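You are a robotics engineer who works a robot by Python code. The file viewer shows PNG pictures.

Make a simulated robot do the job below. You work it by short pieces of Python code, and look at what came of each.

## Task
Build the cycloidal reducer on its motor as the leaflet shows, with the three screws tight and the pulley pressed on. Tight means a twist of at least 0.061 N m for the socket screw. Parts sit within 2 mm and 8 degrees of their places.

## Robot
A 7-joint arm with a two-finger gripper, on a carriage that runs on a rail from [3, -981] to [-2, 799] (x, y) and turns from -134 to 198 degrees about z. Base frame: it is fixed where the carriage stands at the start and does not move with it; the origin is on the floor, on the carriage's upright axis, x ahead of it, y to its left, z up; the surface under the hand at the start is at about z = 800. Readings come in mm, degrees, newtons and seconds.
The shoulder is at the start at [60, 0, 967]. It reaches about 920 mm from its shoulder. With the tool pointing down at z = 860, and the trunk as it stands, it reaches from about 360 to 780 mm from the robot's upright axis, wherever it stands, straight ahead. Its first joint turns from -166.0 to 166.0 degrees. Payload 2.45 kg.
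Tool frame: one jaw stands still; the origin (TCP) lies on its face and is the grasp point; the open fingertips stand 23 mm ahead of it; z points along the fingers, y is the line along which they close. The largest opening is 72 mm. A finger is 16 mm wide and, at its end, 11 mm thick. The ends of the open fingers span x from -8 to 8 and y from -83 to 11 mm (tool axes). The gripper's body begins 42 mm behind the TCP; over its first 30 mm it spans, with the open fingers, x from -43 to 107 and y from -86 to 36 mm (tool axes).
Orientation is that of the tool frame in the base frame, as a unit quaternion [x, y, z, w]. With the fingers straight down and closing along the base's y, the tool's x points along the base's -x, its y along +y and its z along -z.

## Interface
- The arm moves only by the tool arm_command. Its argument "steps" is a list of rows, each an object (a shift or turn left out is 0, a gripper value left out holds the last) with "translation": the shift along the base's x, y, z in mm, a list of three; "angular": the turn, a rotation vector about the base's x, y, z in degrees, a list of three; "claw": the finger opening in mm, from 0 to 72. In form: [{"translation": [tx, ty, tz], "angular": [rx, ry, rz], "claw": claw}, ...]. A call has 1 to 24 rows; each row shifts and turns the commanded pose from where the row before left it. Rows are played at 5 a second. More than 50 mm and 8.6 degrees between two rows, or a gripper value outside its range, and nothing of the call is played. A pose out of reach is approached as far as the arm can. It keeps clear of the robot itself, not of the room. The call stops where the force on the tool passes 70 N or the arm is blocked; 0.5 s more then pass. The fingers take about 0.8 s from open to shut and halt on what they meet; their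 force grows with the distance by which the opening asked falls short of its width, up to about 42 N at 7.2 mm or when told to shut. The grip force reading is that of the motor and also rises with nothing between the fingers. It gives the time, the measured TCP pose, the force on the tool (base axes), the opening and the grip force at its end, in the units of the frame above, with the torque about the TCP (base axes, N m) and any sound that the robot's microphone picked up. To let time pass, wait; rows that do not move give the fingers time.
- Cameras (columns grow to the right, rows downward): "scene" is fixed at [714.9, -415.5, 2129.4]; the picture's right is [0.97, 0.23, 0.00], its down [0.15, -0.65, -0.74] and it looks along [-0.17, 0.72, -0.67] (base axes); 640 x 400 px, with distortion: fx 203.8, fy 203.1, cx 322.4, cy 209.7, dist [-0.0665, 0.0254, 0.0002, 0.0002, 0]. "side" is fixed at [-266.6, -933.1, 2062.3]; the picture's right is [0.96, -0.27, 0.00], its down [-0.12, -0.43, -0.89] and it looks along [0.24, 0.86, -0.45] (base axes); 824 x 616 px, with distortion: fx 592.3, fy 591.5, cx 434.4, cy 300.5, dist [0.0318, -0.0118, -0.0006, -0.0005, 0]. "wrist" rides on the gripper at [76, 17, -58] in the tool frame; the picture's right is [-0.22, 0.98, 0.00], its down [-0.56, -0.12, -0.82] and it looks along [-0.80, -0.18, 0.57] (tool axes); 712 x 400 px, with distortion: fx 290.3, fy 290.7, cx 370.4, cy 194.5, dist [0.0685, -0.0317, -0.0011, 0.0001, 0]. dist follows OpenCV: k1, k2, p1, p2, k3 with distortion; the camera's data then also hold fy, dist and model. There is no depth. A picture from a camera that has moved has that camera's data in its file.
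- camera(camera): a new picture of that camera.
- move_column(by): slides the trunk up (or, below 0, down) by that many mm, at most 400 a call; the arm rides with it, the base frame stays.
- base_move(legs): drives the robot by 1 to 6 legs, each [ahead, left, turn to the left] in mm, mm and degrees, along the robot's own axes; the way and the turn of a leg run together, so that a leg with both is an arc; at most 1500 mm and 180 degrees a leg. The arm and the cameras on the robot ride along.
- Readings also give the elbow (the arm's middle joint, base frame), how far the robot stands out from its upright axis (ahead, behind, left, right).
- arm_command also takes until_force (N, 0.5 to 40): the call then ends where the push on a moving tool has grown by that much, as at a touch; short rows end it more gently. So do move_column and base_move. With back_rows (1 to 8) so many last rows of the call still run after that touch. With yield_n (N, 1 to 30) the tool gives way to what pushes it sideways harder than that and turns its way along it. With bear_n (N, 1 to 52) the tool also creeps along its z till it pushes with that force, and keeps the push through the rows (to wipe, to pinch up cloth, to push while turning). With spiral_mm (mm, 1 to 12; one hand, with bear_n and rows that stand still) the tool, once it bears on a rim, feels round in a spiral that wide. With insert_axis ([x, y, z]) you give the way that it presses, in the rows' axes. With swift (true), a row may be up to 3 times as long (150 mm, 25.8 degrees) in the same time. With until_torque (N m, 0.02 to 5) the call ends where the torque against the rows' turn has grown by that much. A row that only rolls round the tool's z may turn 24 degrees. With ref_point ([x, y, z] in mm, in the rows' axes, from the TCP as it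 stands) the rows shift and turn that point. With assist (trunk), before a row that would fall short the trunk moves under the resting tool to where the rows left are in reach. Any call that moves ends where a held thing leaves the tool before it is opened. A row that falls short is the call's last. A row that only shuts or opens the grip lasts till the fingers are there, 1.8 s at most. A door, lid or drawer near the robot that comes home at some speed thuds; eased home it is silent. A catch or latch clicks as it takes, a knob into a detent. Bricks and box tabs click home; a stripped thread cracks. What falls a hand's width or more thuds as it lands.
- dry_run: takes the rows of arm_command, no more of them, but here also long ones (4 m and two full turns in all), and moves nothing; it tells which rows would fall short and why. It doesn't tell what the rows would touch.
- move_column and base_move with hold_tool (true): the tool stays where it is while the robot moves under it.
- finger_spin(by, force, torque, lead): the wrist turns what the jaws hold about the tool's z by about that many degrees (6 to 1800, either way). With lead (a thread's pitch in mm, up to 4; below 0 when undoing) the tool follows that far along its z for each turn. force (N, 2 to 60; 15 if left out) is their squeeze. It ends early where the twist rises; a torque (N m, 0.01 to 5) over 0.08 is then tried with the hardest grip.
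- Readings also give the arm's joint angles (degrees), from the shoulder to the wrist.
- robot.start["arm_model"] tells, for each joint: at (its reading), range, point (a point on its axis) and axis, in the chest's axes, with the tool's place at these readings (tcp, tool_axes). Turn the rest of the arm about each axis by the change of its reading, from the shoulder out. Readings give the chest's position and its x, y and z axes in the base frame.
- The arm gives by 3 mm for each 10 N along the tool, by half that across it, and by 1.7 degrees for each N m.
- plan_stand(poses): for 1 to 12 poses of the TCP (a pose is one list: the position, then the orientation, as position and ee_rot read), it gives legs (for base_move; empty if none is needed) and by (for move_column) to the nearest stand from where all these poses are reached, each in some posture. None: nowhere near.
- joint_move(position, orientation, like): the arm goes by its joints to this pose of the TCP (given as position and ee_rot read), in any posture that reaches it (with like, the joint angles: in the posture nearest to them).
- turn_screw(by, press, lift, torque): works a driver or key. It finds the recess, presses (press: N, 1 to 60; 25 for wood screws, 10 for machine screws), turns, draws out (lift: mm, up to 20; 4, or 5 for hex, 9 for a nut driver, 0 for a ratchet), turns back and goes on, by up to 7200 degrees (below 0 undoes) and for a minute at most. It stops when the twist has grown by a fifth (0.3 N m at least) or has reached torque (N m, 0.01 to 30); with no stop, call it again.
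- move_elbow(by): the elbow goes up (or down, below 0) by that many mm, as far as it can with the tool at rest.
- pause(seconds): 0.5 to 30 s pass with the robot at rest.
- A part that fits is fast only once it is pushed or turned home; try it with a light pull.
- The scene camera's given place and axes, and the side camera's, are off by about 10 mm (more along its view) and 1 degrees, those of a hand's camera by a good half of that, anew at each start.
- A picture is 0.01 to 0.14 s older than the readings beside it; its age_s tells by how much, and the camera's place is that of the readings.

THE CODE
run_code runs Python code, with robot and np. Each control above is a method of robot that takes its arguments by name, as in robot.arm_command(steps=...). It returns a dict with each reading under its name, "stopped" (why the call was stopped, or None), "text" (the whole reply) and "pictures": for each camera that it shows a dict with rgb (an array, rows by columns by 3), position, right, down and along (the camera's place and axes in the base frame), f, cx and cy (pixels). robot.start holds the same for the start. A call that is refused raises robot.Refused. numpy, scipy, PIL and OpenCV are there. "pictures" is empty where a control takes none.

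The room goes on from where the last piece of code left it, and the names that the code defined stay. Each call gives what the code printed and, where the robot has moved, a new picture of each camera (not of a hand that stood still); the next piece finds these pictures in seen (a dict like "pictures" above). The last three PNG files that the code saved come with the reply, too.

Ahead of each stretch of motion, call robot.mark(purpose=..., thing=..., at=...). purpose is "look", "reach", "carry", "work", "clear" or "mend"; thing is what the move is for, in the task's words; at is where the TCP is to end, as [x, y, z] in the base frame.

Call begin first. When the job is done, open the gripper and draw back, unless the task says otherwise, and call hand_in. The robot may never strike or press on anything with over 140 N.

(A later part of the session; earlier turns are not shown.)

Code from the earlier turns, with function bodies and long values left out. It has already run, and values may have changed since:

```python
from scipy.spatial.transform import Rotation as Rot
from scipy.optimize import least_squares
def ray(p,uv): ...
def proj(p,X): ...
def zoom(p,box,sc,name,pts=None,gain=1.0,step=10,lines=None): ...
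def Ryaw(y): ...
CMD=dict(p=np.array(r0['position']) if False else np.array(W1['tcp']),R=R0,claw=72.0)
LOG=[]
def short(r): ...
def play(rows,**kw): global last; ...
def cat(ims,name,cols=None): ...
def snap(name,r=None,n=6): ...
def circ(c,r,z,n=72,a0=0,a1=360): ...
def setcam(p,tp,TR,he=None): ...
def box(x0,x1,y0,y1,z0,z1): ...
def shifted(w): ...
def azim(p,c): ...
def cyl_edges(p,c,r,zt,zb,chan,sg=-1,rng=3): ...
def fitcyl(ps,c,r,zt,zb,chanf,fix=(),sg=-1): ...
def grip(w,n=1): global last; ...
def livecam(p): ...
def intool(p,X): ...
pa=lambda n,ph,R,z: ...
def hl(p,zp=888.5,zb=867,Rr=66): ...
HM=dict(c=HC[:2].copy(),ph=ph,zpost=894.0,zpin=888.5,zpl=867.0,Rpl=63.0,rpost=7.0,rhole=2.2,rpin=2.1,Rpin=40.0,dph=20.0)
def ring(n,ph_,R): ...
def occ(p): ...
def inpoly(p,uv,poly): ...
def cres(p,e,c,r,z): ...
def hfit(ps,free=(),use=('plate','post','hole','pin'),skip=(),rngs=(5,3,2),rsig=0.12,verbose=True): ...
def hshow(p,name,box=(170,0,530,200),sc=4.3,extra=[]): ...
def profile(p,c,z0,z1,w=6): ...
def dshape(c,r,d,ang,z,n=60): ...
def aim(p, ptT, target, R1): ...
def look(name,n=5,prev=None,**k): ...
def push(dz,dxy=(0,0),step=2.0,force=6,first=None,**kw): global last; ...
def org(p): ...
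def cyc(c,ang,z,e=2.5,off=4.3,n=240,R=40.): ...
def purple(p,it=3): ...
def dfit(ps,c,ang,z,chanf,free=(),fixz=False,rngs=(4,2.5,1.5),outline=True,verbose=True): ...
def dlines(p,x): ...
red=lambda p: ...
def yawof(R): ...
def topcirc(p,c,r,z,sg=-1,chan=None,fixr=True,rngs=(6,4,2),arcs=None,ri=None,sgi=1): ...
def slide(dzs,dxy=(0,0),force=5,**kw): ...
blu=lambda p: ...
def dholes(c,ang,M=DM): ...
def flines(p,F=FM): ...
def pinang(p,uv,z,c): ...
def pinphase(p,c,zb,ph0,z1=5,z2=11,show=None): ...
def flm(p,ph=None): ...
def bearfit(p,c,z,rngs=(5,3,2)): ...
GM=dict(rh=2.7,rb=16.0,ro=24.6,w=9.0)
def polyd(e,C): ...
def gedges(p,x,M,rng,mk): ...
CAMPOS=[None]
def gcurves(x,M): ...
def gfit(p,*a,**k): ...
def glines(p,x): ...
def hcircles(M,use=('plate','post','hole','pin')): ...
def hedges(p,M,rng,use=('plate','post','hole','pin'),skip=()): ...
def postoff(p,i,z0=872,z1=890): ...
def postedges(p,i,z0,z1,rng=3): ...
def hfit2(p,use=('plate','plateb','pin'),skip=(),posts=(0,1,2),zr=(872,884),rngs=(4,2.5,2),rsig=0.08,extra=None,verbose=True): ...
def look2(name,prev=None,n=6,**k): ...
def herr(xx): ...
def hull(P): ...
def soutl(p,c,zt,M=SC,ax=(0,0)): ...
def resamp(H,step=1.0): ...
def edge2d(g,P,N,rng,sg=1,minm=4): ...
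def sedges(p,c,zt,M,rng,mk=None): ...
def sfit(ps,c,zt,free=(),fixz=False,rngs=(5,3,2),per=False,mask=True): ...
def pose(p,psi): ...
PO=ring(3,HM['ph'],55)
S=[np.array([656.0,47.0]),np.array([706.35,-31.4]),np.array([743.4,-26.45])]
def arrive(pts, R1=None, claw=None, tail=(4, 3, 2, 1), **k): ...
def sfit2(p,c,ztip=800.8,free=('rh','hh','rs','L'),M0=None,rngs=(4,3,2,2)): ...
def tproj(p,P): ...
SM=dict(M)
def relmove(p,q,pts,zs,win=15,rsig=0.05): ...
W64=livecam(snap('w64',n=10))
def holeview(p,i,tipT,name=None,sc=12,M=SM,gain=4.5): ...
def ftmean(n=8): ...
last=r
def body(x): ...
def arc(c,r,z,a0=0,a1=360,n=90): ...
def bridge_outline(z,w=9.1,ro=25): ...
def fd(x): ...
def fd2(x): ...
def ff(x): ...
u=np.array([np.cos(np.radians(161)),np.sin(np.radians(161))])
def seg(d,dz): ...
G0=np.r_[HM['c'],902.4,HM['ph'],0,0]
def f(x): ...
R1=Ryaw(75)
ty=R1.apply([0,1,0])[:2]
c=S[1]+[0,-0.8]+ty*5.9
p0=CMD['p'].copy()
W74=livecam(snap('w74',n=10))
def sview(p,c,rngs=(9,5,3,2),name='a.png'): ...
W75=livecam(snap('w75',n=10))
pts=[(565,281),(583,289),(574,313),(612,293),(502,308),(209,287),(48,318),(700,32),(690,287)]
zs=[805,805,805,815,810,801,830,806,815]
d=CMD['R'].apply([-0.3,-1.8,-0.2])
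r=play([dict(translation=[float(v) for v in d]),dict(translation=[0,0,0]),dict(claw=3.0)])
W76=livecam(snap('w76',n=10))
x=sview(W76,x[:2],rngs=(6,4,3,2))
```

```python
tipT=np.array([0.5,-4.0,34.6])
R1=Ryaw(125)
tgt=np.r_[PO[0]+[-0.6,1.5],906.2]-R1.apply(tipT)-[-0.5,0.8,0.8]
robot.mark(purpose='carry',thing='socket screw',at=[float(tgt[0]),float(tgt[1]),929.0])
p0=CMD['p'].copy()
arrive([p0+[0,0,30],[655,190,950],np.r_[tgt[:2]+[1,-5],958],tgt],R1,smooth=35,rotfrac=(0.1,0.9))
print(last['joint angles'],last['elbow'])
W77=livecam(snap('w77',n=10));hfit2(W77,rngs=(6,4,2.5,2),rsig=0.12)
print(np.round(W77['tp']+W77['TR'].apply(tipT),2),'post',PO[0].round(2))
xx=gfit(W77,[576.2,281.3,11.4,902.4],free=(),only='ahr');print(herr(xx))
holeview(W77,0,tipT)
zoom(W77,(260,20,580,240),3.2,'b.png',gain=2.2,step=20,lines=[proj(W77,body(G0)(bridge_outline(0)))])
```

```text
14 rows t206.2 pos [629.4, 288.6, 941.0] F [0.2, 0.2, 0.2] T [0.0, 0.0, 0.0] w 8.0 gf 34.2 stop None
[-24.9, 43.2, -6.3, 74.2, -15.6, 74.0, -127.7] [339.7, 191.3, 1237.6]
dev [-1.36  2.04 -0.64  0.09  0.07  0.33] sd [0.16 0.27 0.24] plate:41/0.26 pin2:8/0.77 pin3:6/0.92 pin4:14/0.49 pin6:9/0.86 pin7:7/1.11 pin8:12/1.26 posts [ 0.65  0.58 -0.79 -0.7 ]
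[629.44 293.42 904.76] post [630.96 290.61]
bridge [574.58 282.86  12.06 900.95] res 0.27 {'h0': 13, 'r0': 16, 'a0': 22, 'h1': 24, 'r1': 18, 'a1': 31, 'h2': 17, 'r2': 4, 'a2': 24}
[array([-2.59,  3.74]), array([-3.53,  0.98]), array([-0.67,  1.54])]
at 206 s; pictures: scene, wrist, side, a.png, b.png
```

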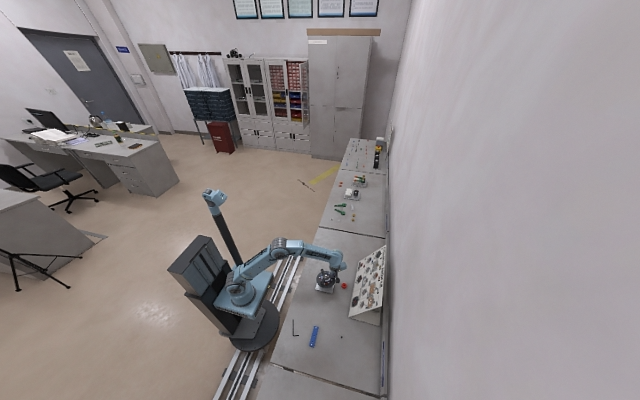

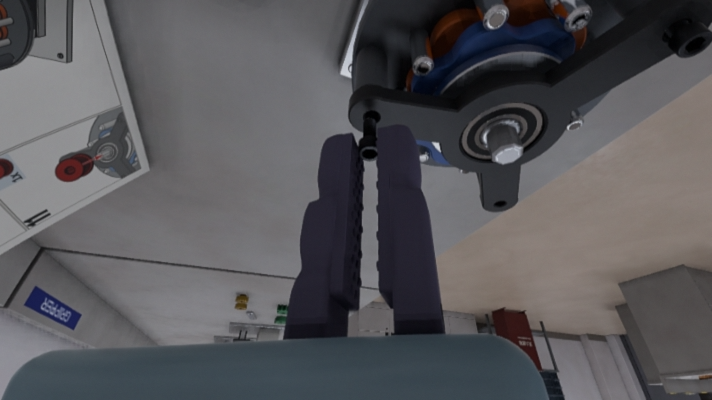

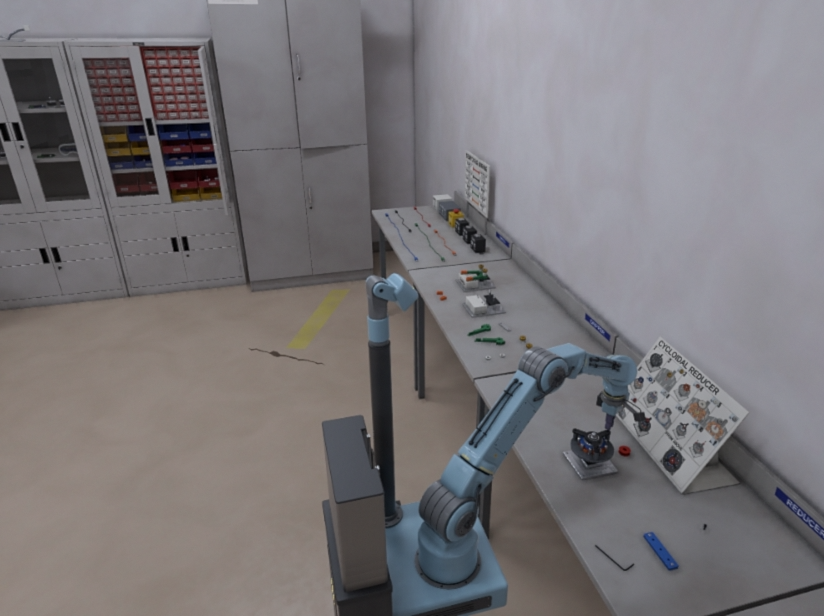

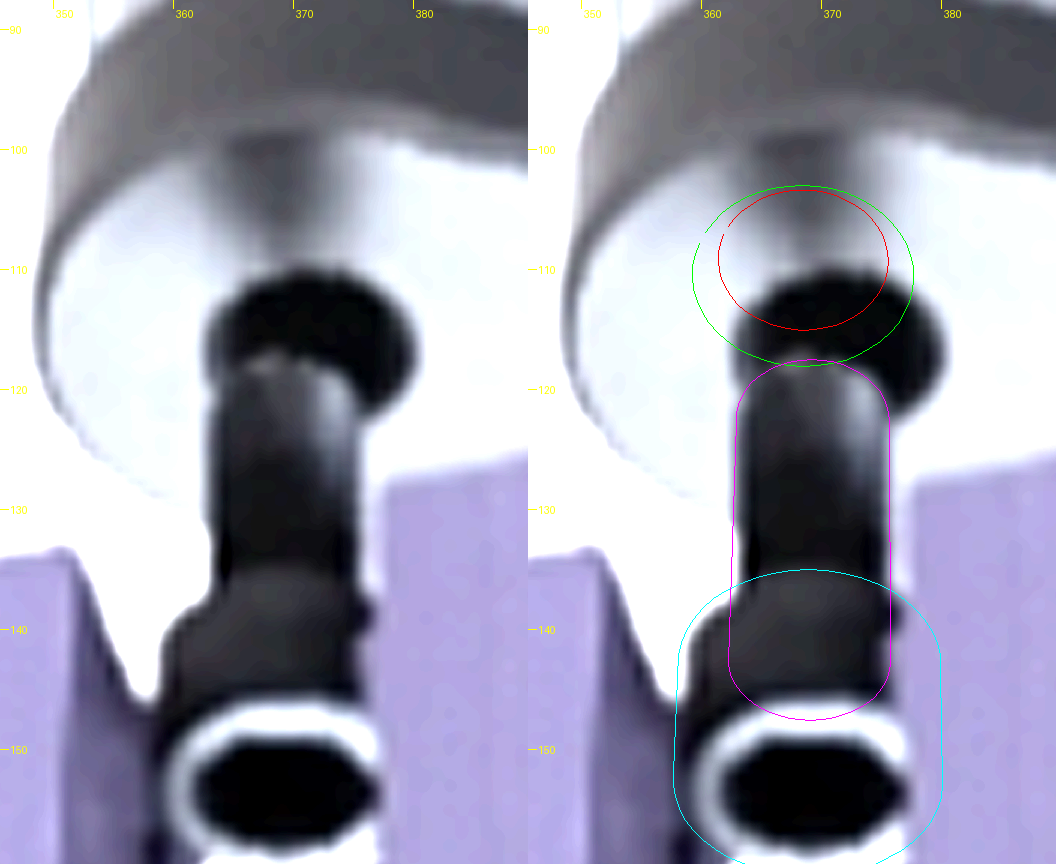

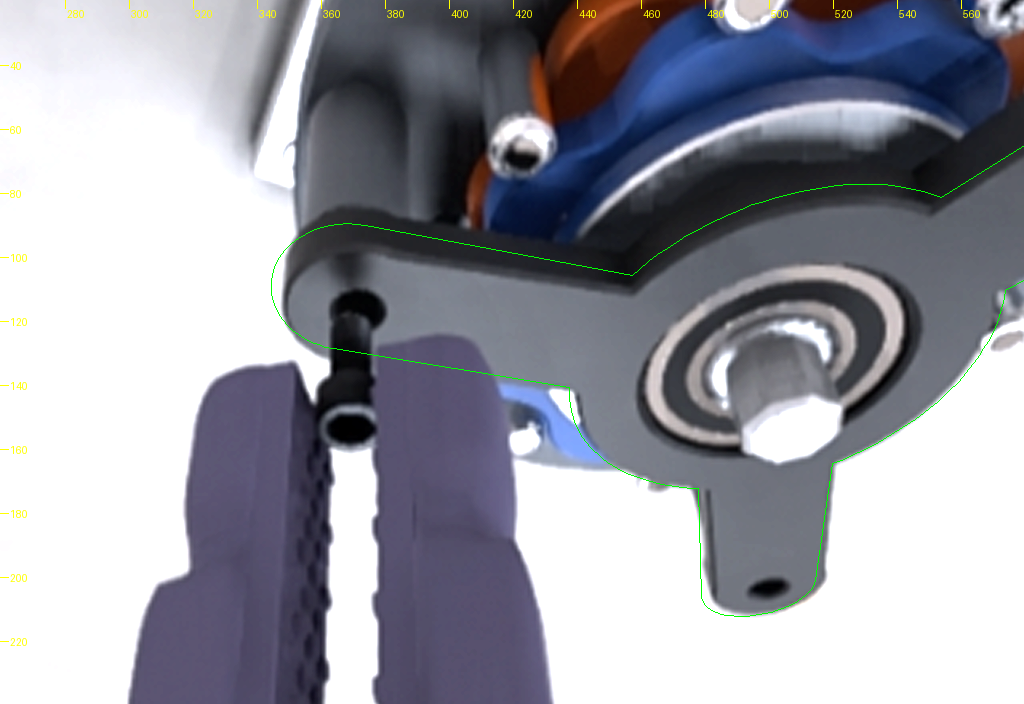

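```python
def bpose(ang,off=(0,0)):
    a=np.radians(ang+240);c=PO[2]+off-55*np.array([np.cos(a),np.sin(a)]);return np.r_[c,ang,902.4]
def hfit3(p,ang=HM['ph'],asig=3,use=('plate','plateb','pin'),posts=(0,1,2),zr=(872,884),rngs=(5,3,2),rsig=0.15,verbose=True):
    mk=purple(p);xb=np.r_[ang,0,0]
    for rng in rngs:
        CAMPOS[0]=p['position']
        E=hedges(p,HM,rng,use,());PE=sum([postedges(p,i,*zr,rng=rng) for i in posts],[]);C=hcircles(HM,use)
        GE={k:v for k,v in gedges(p,bpose(xb[0],xb[1:]),GM,rng,mk).items() if k[0] in 'ahr' and k!='h2'}
        def un(x):
            q={a:p[a] for a in('f','fy','cx','cy','dist')};setcam(q,p['cmd'][0]+x[:3],Rot.from_rotvec(x[3:6],degrees=True)*p['cmd'][1]);return q
        def pres(q):
            R=[]
            for c,sg,uv in PE:
                d=ray(q,uv)[0][:2];d/=np.linalg.norm(d);w=q['position'][:2]-c;R.append((w@[-d[1],d[0]])*sg-6.9)
            return np.array(R)
        rob=lambda v:np.sign(v)*np.sqrt(np.log1p(v*v))
        def f(x):
            q=un(x);R=[x[:3]/3,x[3:6]/rsig,rob(pres(q)/0.15)*1.5,[(x[6]-ang)/asig],x[7:]/0.25]
            for n,e in E.items(): R.append((0.15 if n[:3]=='pin' else 0.5)*rob(cres(q,e,*C[n])/0.3))
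            G=gcurves(bpose(x[6],x[7:]),GM)
            for n,e in GE.items(): R.append(0.5*rob(polyd(e,proj(q,G[n]))/0.4))
            return np.concatenate(R)
        o=least_squares(f,np.r_[p['tp']-p['cmd'][0],(p['TR']*p['cmd'][1].inv()).as_rotvec(degrees=True),xb],x_scale='jac');p.update(un(o.x));xb=o.x[6:]
    sd=np.sqrt(np.diag(np.linalg.inv(o.jac.T@o.jac)));p['bridge']=bpose(xb[0],xb[1:])
    if verbose: print('dev',o.x.round(2),'sd',sd[[0,1,2,6]].round(2),'posts',pres(p).round(2),'plate',[(n,len(e),np.median(np.abs(cres(p,e,*C[n]))).round(2)) for n,e in E.items() if n[:3]=='pla'],'holes',herr(p['bridge']))
setcam(W77,W77['tp']+[0.67,-1.54,1.45],W77['TR'])
hfit3(W77,11.8)
print(np.round(W77['tp']+W77['TR'].apply(tipT),2),'post',PO[0].round(2))
def postl(p,i): 
    H=hull(proj(p,np.r_[circ(PO[i],7,866.6,60),circ(PO[i],7,894.4,60)]));return np.r_[H,H[:1]]
zoom(W77,(320,0,712,230),2.8,'b.png',gain=2.6,step=20,lines=[proj(W77,body(np.r_[W77['bridge'][:2],902.4,W77['bridge'][2],0,0])(bridge_outline(0))),postl(W77,0),postl(W77,1),proj(W77,circ(HM['c'],63.8,865.9,200))])
```

```text
dev [ 0.28  0.29  1.1   0.03 -0.07 -0.13 11.51  0.35  0.38] sd [0.13 0.2  0.2  0.12] posts [-0.04 -0.42 -0.03] plate [('plate', 48, np.float64(0.25)), ('plateb', 15, np.float64(0.08))] holes [array([-0.97,  1.9 ]), array([-1.63, -0.  ]), array([0.35, 0.38])]
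[631.19 291.61 906.5 ] post [630.96 290.61]
at 206 s; pictures: b.png
```

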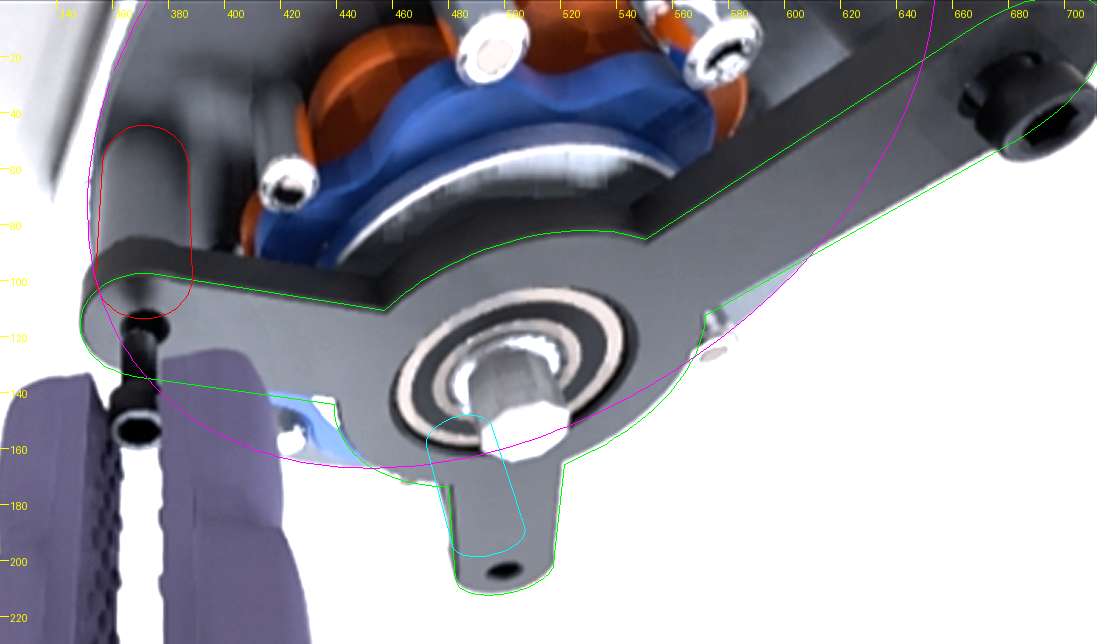

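```python
rows=[dict(translation=t) for t in ([-0.8,0.6,-1.5],[0,0,-2],[0,0,-2],[0.3,-0.6,-1.5],[0.3,-0.8,-1.0])]
r=play(rows,until_force=4);print(short(r))
CMD['p']=CMD['p']+np.sum([q['translation'] for q in rows],0)
def look3(name,prev,ang=None,n=10,**k):
    p=livecam(snap(name,n=n));setcam(p,p['cmd'][0]+prev['tp']-prev['cmd'][0],prev['TR']*prev['cmd'][1].inv()*p['cmd'][1])
    hfit3(p,HM['ph'] if ang is None else ang,**k);return p
def show3(p,box=(320,0,712,230),sc=2.8,name='b.png'):
    zoom(p,box,sc,name,gain=2.6,step=20,lines=[proj(p,body(np.r_[p['bridge'][:2],902.4,p['bridge'][2],0,0])(bridge_outline(0))),postl(p,0),postl(p,1),proj(p,circ(HM['c'],63.8,865.9,200))])
W78=look3('w78',W77,10.8)
print(np.round(W78['tp']+W78['TR'].apply(tipT),2),'post',PO[0].round(2));show3(W78)
```

```text
t207.5 pos [627.9, 288.4, 933.4] F [0.2, 0.5, -0.7] T [-0.01, 0.04, 0.0] w 8.0 gf 33.9 stop None
dev [-0.68  0.75  0.78  0.04  0.03 -0.04 11.1   0.12  0.12] sd [0.11 0.16 0.17 0.12] posts [-0.04 -0.49  0.71  0.05 -0.06] plate [('plate', 41, np.float64(0.23)), ('plateb', 17, np.float64(0.18))] holes [array([-0.74,  1.12]), array([-1.18, -0.13]), array([0.12, 0.12])]
[629.96 291.27 898.18] post [630.96 290.61]
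at 208 s; pictures: scene, wrist, side, b.png
```

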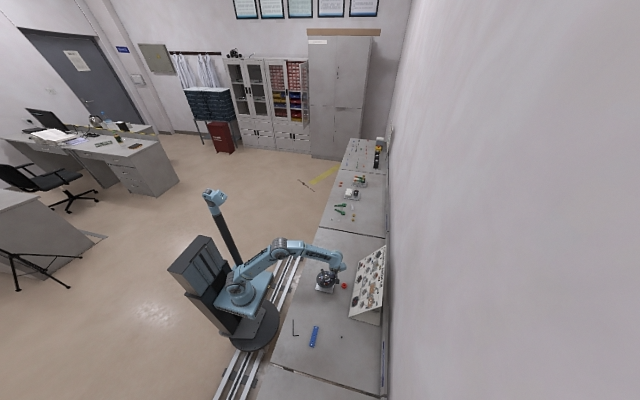

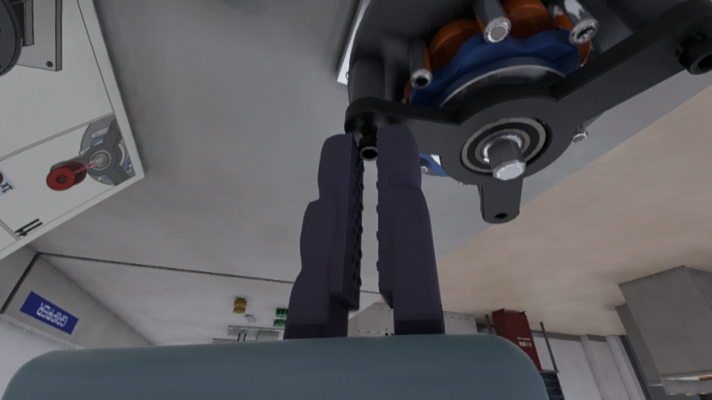

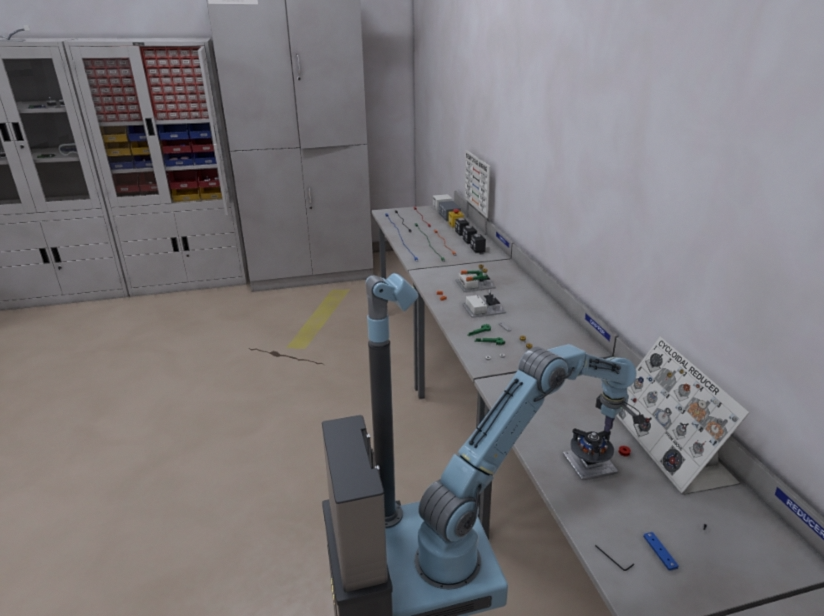

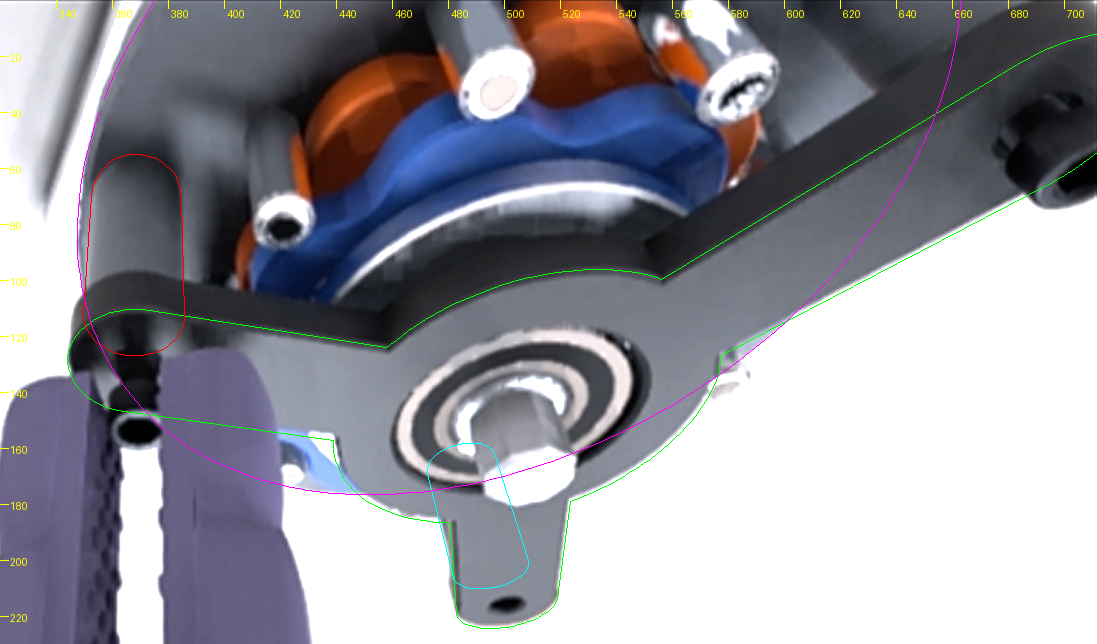

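```python
r=slide([0.3,1.2,1.2,1,0.8,0.7],dxy=(0.85,-0.7),force=3)
W79=look3('w79',W78,10.4)
print(np.round(W79['tp']+W79['TR'].apply(tipT),2),'post',PO[0].round(2));show3(W79)
cat([zoom(q,(350,125,390,175),10,None,gain=4) for q in (W77,W78,W79)],'a.png')
```

```text
t209.1 pos [629.2, 288.4, 928.1] F [1.3, 0.3, 0.6] T [0.01, 0.04, 0.03] w 8.0 gf 33.7 stop stopped in row 5: the force on the tool changed by as much as was asked; the commanded pose now lies on the row's line, as far along as the tool got
dev [-0.33  1.09  1.66  0.01  0.03  0.04 10.41 -0.11 -0.18] sd [0.11 0.17 0.18 0.12] posts [-0.15 -0.29  0.05 -0.07] plate [('plate', 38, np.float64(0.5)), ('plateb', 20, np.float64(0.13))] holes [array([-0.23, -0.04]), array([-0.29, -0.21]), array([-0.11, -0.18])]
[631.16 290.91 894.46] post [630.96 290.61]
at 209 s; pictures: scene, wrist, side, b.png, a.png
```

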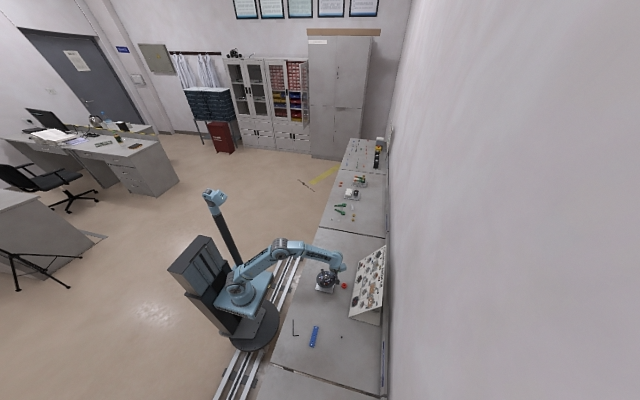

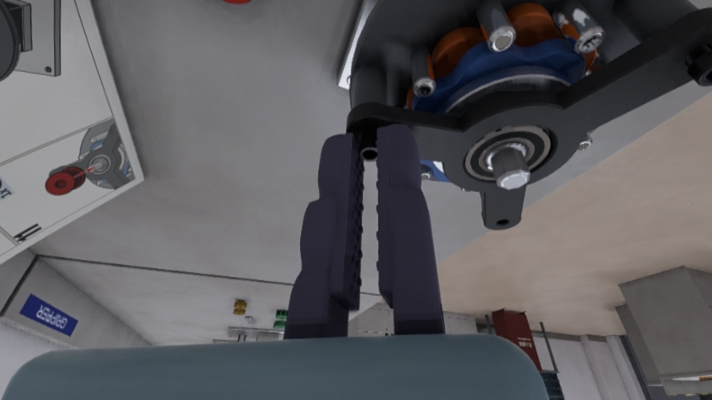

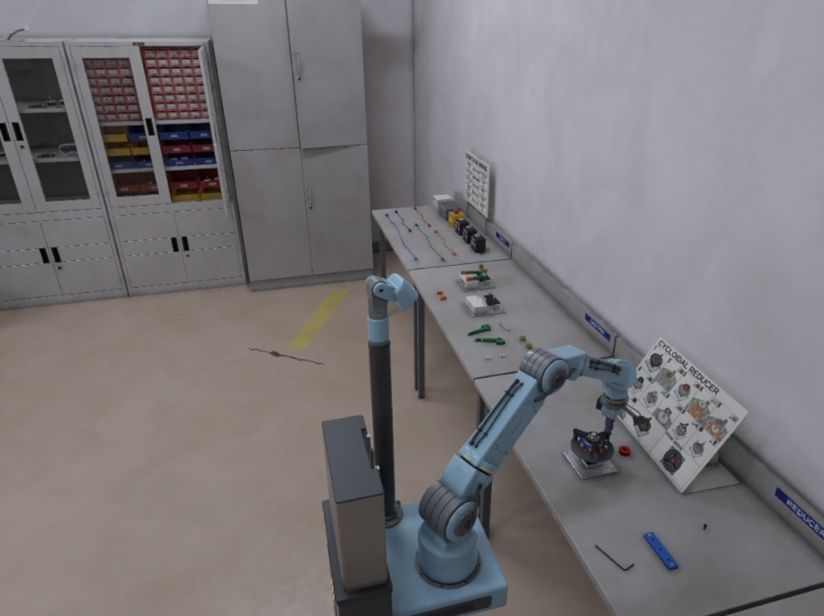

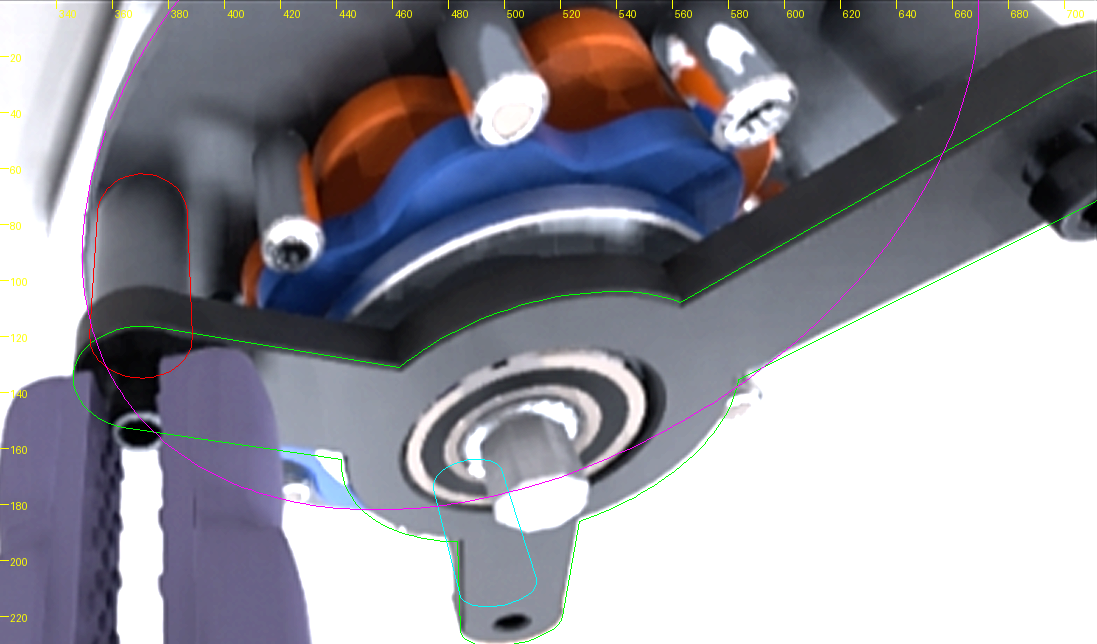

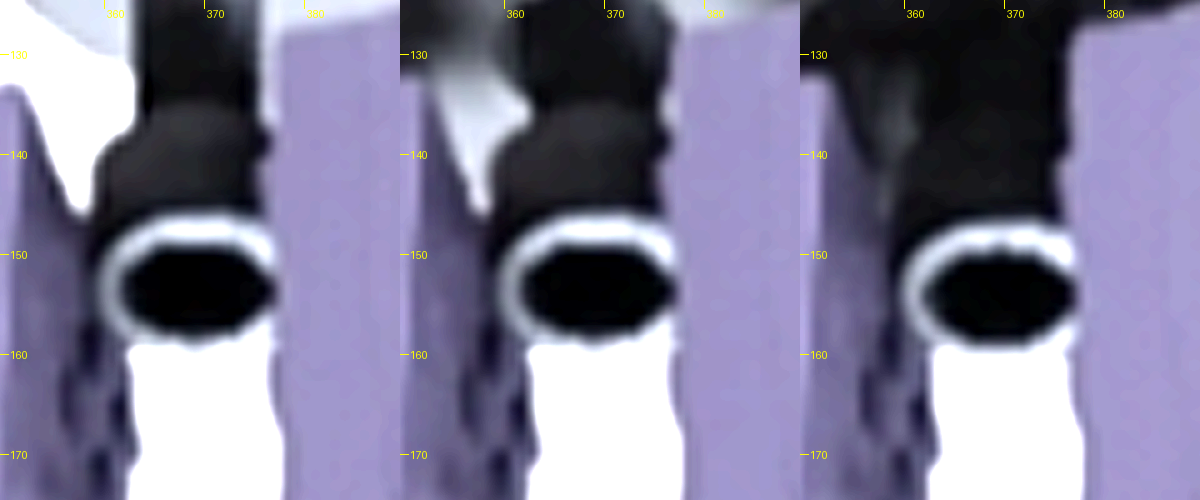

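```python
def turn_rows(angs,ref,dz=0.0):
    # rows that turn the tool about the vertical line through the tool point ref; returns rows, end p, end R
    p=CMD['p'].copy();R=CMD['R'];tot=float(np.sum(np.abs(angs)));rows=[]
    for a in angs:
        R2=Rot.from_euler('z',a,degrees=True)*R;t=R.apply(ref)-R2.apply(ref)+[0,0,dz*abs(a)/tot]
        rows.append(dict(translation=[float(v) for v in t],angular=[0.,0.,float(a)]));p=p+t;R=R2
    return rows,p,R
robot.mark(purpose='work',thing='socket screw',at=[634.0,293.0,926.0])
CMD['p'][2]=W79['tp'][2]-0.8
ref=np.array([0.4,-3.9,0.]);angs=-np.array([8,14]+[18]*12+[14,8],float)
rows,p1,R1=turn_rows(angs,ref,-0.5)
print(robot.dry_run(steps=rows)['text'])
try:
    r=robot.arm_command(steps=rows,swift=True,until_torque=0.12);last=r;LOG.append(r);print(r['text'])
    if not r['stopped']: CMD['p']=p1;CMD['R']=R1
except robot.Refused as e: print('refused',e)
```

```text
every row is in reach
time: 212.6
position: [633.5, 288.1, 929.4]
ee_rot: [0.925, 0.38, -0.001, -0.002]
contact_force: [-2.7, 2.5, -3.7]
torque: [0.04, 0.01, 0.02]
width: 8.0
gripper_force: 33.9
joint angles: [-53.2, 65.3, -75.1, 73.8, 30.8, 101.1, 88.2]
elbow: [308.6, 341.7, 1126.8]
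joints allow a turn about the tool's z of: [130.0, -320.0]
trunk travel left (down, up): [-449.0, 141.0]
robot x, y, heading: [2.1, 70.3, -0.2]
stands out: [730.0, 228.0, 943.0, 1257.0]
chest position: [-0.4, 65.7, 966.2]
chest axes: [[1.0, 0.0006, -0.0001], [-0.0006, 1.0, -0.0002], [0.0001, 0.0002, 1.0]]
at 213 s; pictures: scene, wrist, side
```

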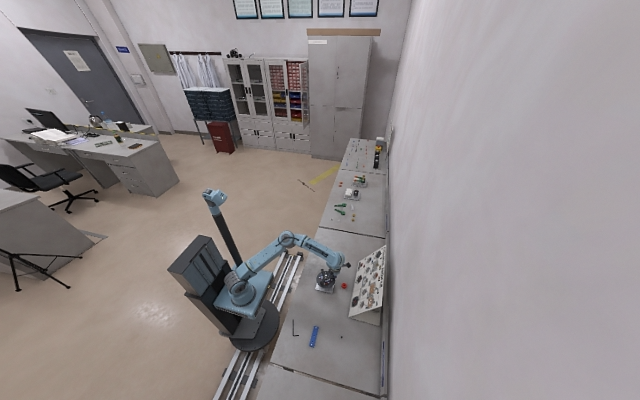

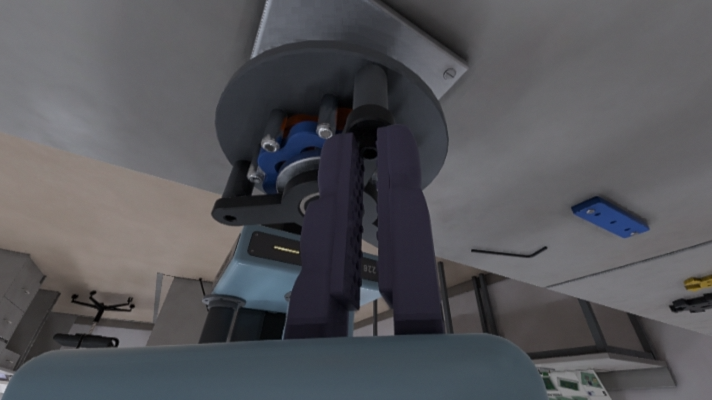

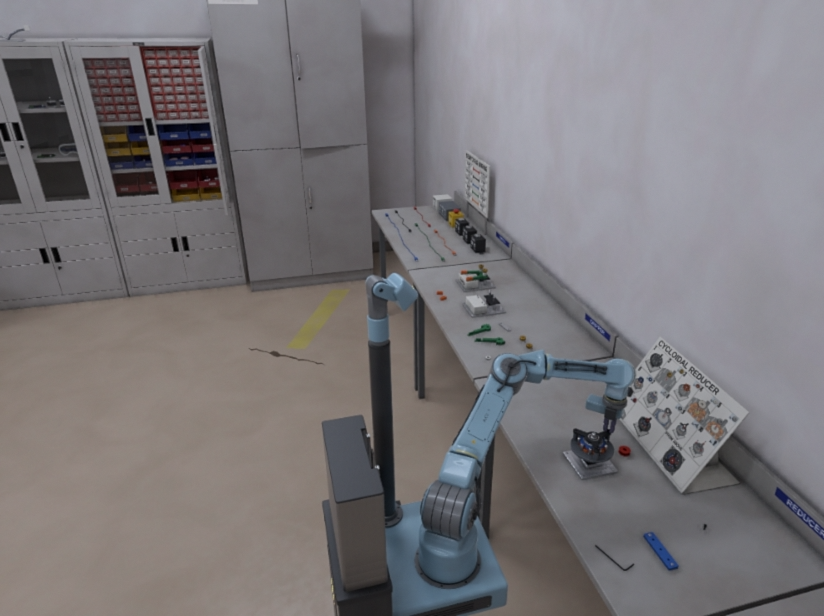

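```python
W80=look3('w80',W79,10.4,posts=(0,1),rsig=0.2)
def headz(p,i,uv):
    d=ray(p,uv)[0];o=p['position'];t=((PO[i]-o[:2])@d[:2])/(d[:2]@d[:2]);X=o+t*d;return X
print('axis in tool',intool(W80,[*PO[0],910.5]).round(2),'tp',W80['tp'].round(2))
def headl(p,i,zt):
    H,Sh=soutl(p,PO[i],zt,SM);return [np.r_[H,H[:1]],proj(p,circ(PO[i],2.3,zt,30,0,359.9))]
cat([zoom(W80,(345,115,395,175),10,None,gain=5),zoom(W80,(345,115,395,175),10,None,gain=5,lines=headl(W80,0,910.4))],'a.png')
show3(W80,(190,30,470,260),3.6)
```

```text
dev [-0.5   0.97  0.88  0.02  0.03 -0.13 10.53 -0.09 -0.24] sd [0.11 0.13 0.15 0.14] posts [ 0.03  0.35 -0.03 -0.04] plate [('plate', 66, np.float64(0.11)), ('plateb', 65, np.float64(0.16))] holes [array([-0.33,  0.04]), array([-0.46, -0.31]), array([-0.09, -0.24])]
axis in tool [ 0.32 -3.69 18.14] tp [633.34 287.76 928.64]
at 213 s; pictures: a.png, b.png
```

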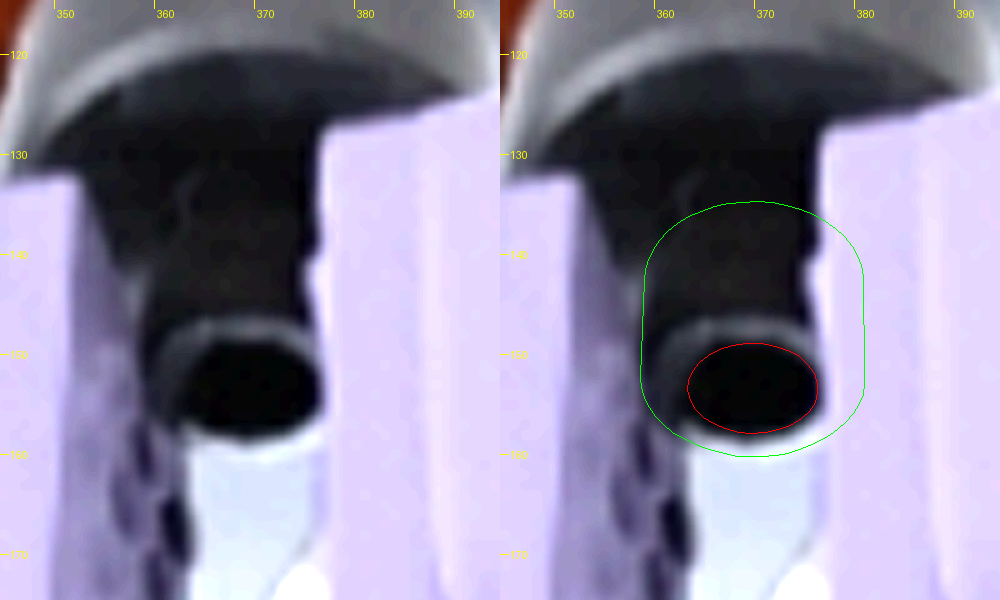

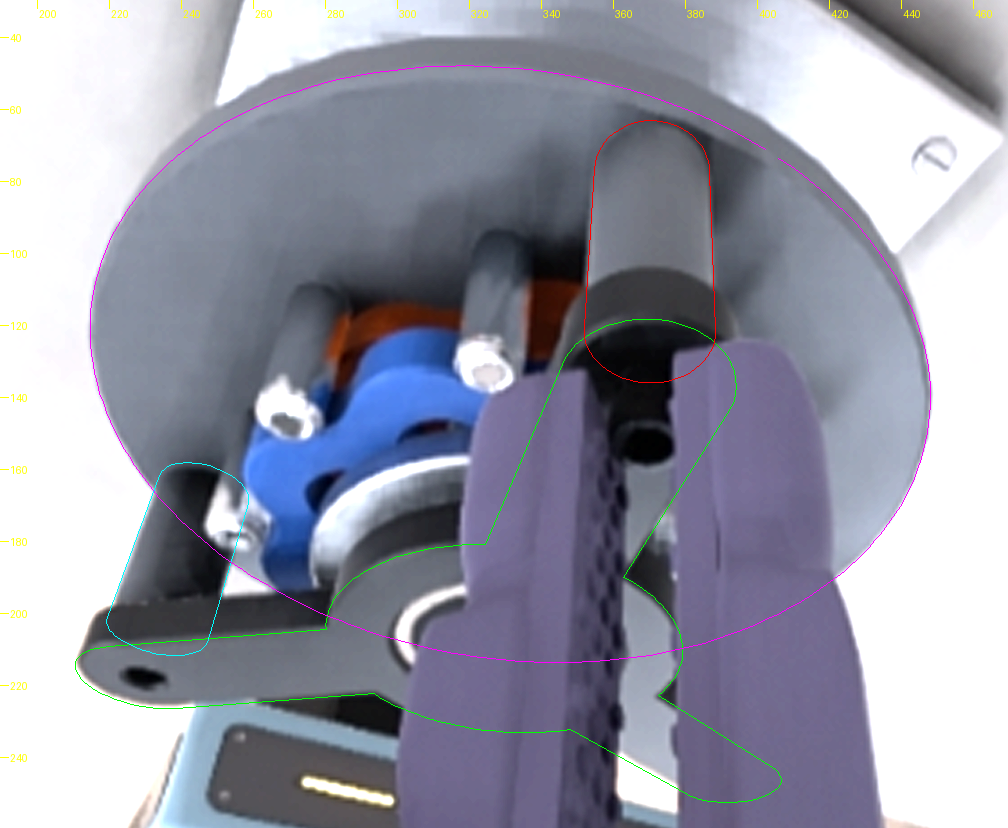

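```python
def swing_rows(angs,refs,dz=0.0,dxy=(0,0),p=None,R=None):
    # refs: tool point on the screw's axis before the first row and after each row
    p=(CMD['p'] if p is None else p).copy();R=CMD['R'] if R is None else R;tot=float(np.sum(np.abs(angs)));rows=[]
    for a,r0,r1 in zip(angs,refs[:-1],refs[1:]):
        R2=Rot.from_euler('z',a,degrees=True)*R;t=R.apply(r0)-R2.apply(r1)+np.r_[dxy,dz]*abs(a)/tot
        rows.append(dict(translation=[float(v) for v in t],angular=[0.,0.,float(a)]));p=p+t;R=R2
    return rows,p,R
def call(rows,**kw):
    global last
    r=robot.arm_command(steps=rows,**kw);last=r;LOG.append(r);return r
def back(total=260,dz=0.0,dxy=(0,0),close=None,ref=np.array([0.3,-3.9,0.]),endy=-4.3):
    n=int(round((total-48)/23.));angs=np.r_[6,18,[(total-48)/n]*n,18,6]
    ys=np.r_[ref[1],-6.5,[-7.7]*(n+1),-6.8,endy];refs=[np.array([ref[0],y,0]) for y in ys]
    rows,p1,R1=swing_rows(angs,refs,dz,dxy)
    rows=[dict(claw=15.5)]+rows+([dict(claw=float(close))] if close is not None else [])
    r=call(rows,swift=True);print('back',short(r),'j7',r['joint angles'][6],'elb',r['elbow'][2])
    if r['stopped']: print(r['text'])
    else: CMD['p']=p1;CMD['R']=R1;CMD['claw']=close or 15.5
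    return r
back(260,dz=-0.5)
W81=look3('w81',W79,10.4)
print('axis in tool',intool(W81,[*PO[0],910.5]).round(2),'tp',W81['tp'].round(2))
cat([zoom(W81,(335,115,395,175),9,None,gain=4),zoom(W81,(335,115,395,175),9,None,gain=4,lines=headl(W81,0,910.5))],'a.png')
```

```text
back t216.5 pos [629.0, 288.7, 929.3] F [-1.0, 0.4, -0.5] T [0.01, 0.0, -0.04] w 14.7 gf 0.1 stop None j7 -125.8 elb 1234.5
dev [-0.08 -0.26  0.92 -0.19 -0.1   0.01 10.3  -0.05 -0.29] sd [0.11 0.15 0.17 0.13] posts [-0.02 -0.36  0.11  0.12  0.04] plate [('plate', 38, np.float64(0.62)), ('plateb', 21, np.float64(0.13))] holes [array([-0.05, -0.3 ]), array([-0.04, -0.29]), array([-0.05, -0.29])]
axis in tool [-0.82 -4.73 17.67] tp [627.52 287.28 928.18]
at 217 s; pictures: scene, wrist, side, a.png
```

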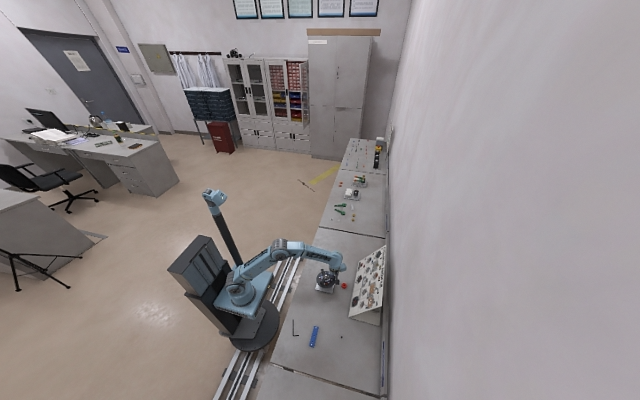

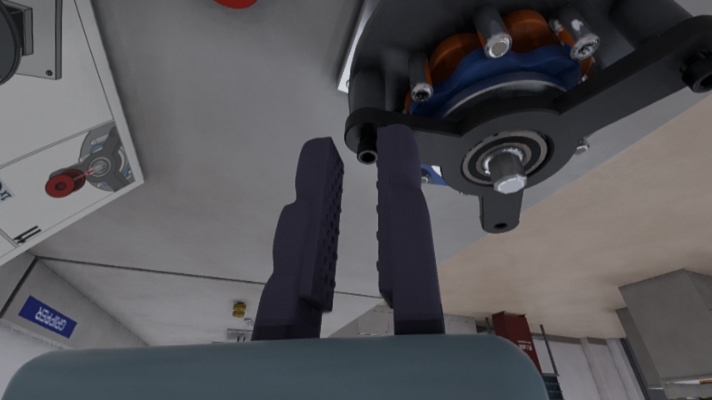

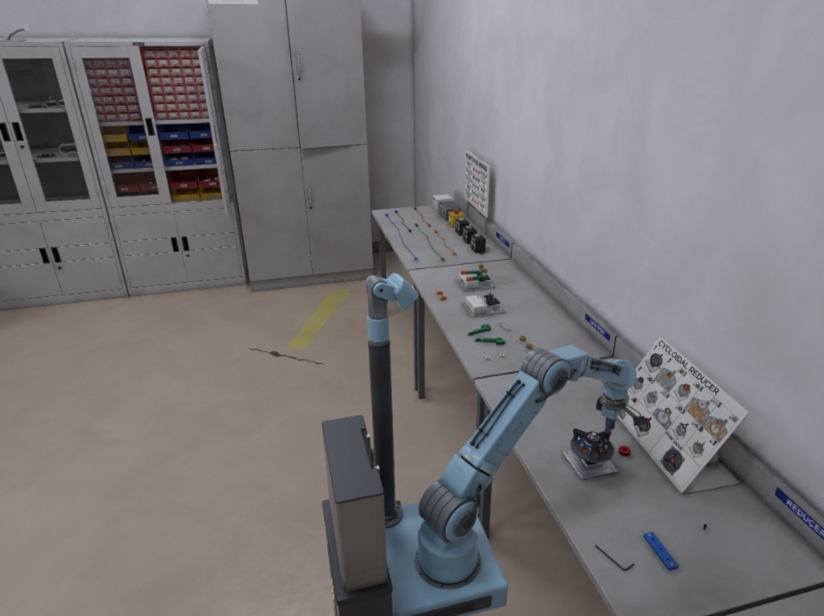

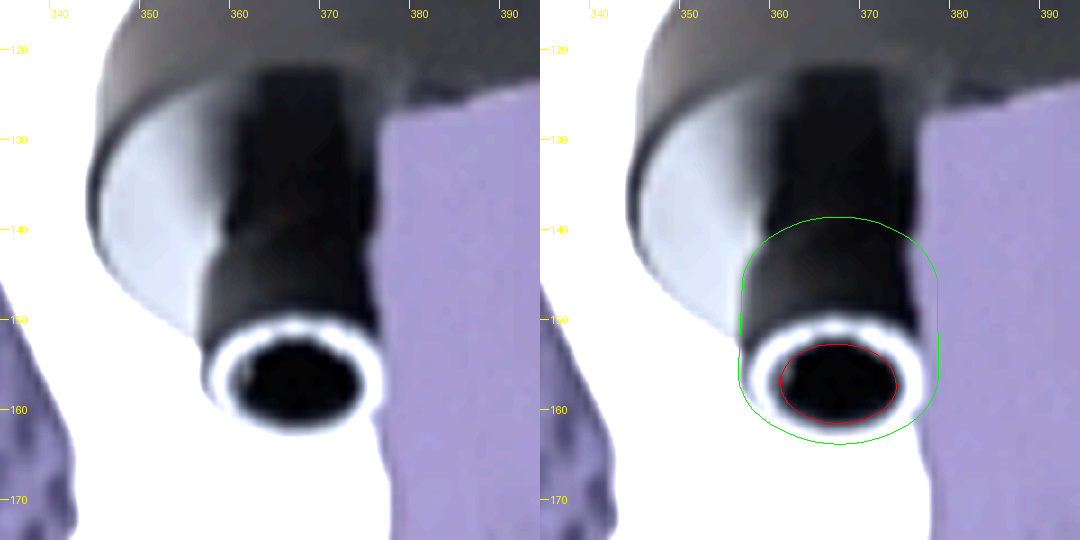

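```python
ST={'ref':np.array([0.3,-4.3,0.])}
def stroke(held,total=260,claw=5.3,dz=None,tq=0.09,step=18.):
    n=max(1,int(round((total-44)/step)));angs=-np.r_[8,14,[(total-44)/n]*n,14,8]
    held=np.array([held[0],held[1],0.]);refs=[ST['ref'],(ST['ref']+held)/2]+[held]*(len(angs)-1)
    rows,p1,R1=swing_rows(angs,refs,-0.8*total/360 if dz is None else dz)
    if claw is not None: rows=[dict(claw=float(claw))]+rows
    r=call(rows,swift=True,until_torque=tq);print('turn',short(r),'yaw %.1f'%yawof(Rot.from_quat(r['ee_rot'])))
    ST['ref']=held
    if claw is not None: CMD['claw']=claw
    if r['stopped']: print(r['text'])
    else: CMD['p']=p1;CMD['R']=R1
    return r
def back(total=260,dz=0.0,dxy=(0,0),end=(1.1,-4.0)):
    n=int(round((total-48)/23.));angs=np.r_[6,18,[(total-48)/n]*n,18,6]
    r0=ST['ref'];refs=[r0,np.array([r0[0],-6.5,0])]+[np.array([0.,-7.7,0])]*(n+1)+[np.array([end[0]/2,-6.6,0]),np.array([end[0],end[1],0])]
    rows,p1,R1=swing_rows(angs,refs,dz,dxy)
    r=call([dict(claw=15.5)]+rows,swift=True);print('back',short(r),'j7',r['joint angles'][6],'elb',r['elbow'][2])
    if r['stopped']: print(r['text'])
    else: CMD['p']=p1;CMD['R']=R1;CMD['claw']=15.5;ST['ref']=refs[-1]
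    return r
r=stroke((-0.8,-3.9))
if not r['stopped']: r=back(dz=0.3)
W82=look3('w82',W81,10.4)
print('axis in tool',intool(W82,[*PO[0],909.9]).round(2),'tp',W82['tp'].round(2))
cat([zoom(W82,(335,115,395,175),9,None,gain=4),zoom(W82,(335,115,395,175),9,None,gain=4,lines=headl(W82,0,909.9))],'a.png')
```

```text
turn t220.7 pos [635.0, 288.6, 928.0] F [-1.3, 3.5, -0.5] T [0.1, -0.05, -0.02] w 7.9 gf 31.1 stop None yaw -135.1
back t224.2 pos [627.7, 286.0, 928.2] F [-0.2, -0.5, -0.4] T [0.02, 0.02, 0.0] w 15.4 gf 0.2 stop None j7 -125.5 elb 1235.8
dev [-0.07 -0.75  1.52 -0.18 -0.08  0.02 10.31 -0.09 -0.22] sd [0.11 0.15 0.18 0.14] posts [-0.04 -0.37  0.2   0.14  0.03] plate [('plate', 38, np.float64(0.63)), ('plateb', 21, np.float64(0.13))] holes [array([-0.1 , -0.22]), array([-0.1 , -0.22]), array([-0.09, -0.22])]
axis in tool [-0.42 -4.71 18.6 ] tp [627.32 287.62 928.5 ]
at 224 s; pictures: scene, wrist, side, a.png
```

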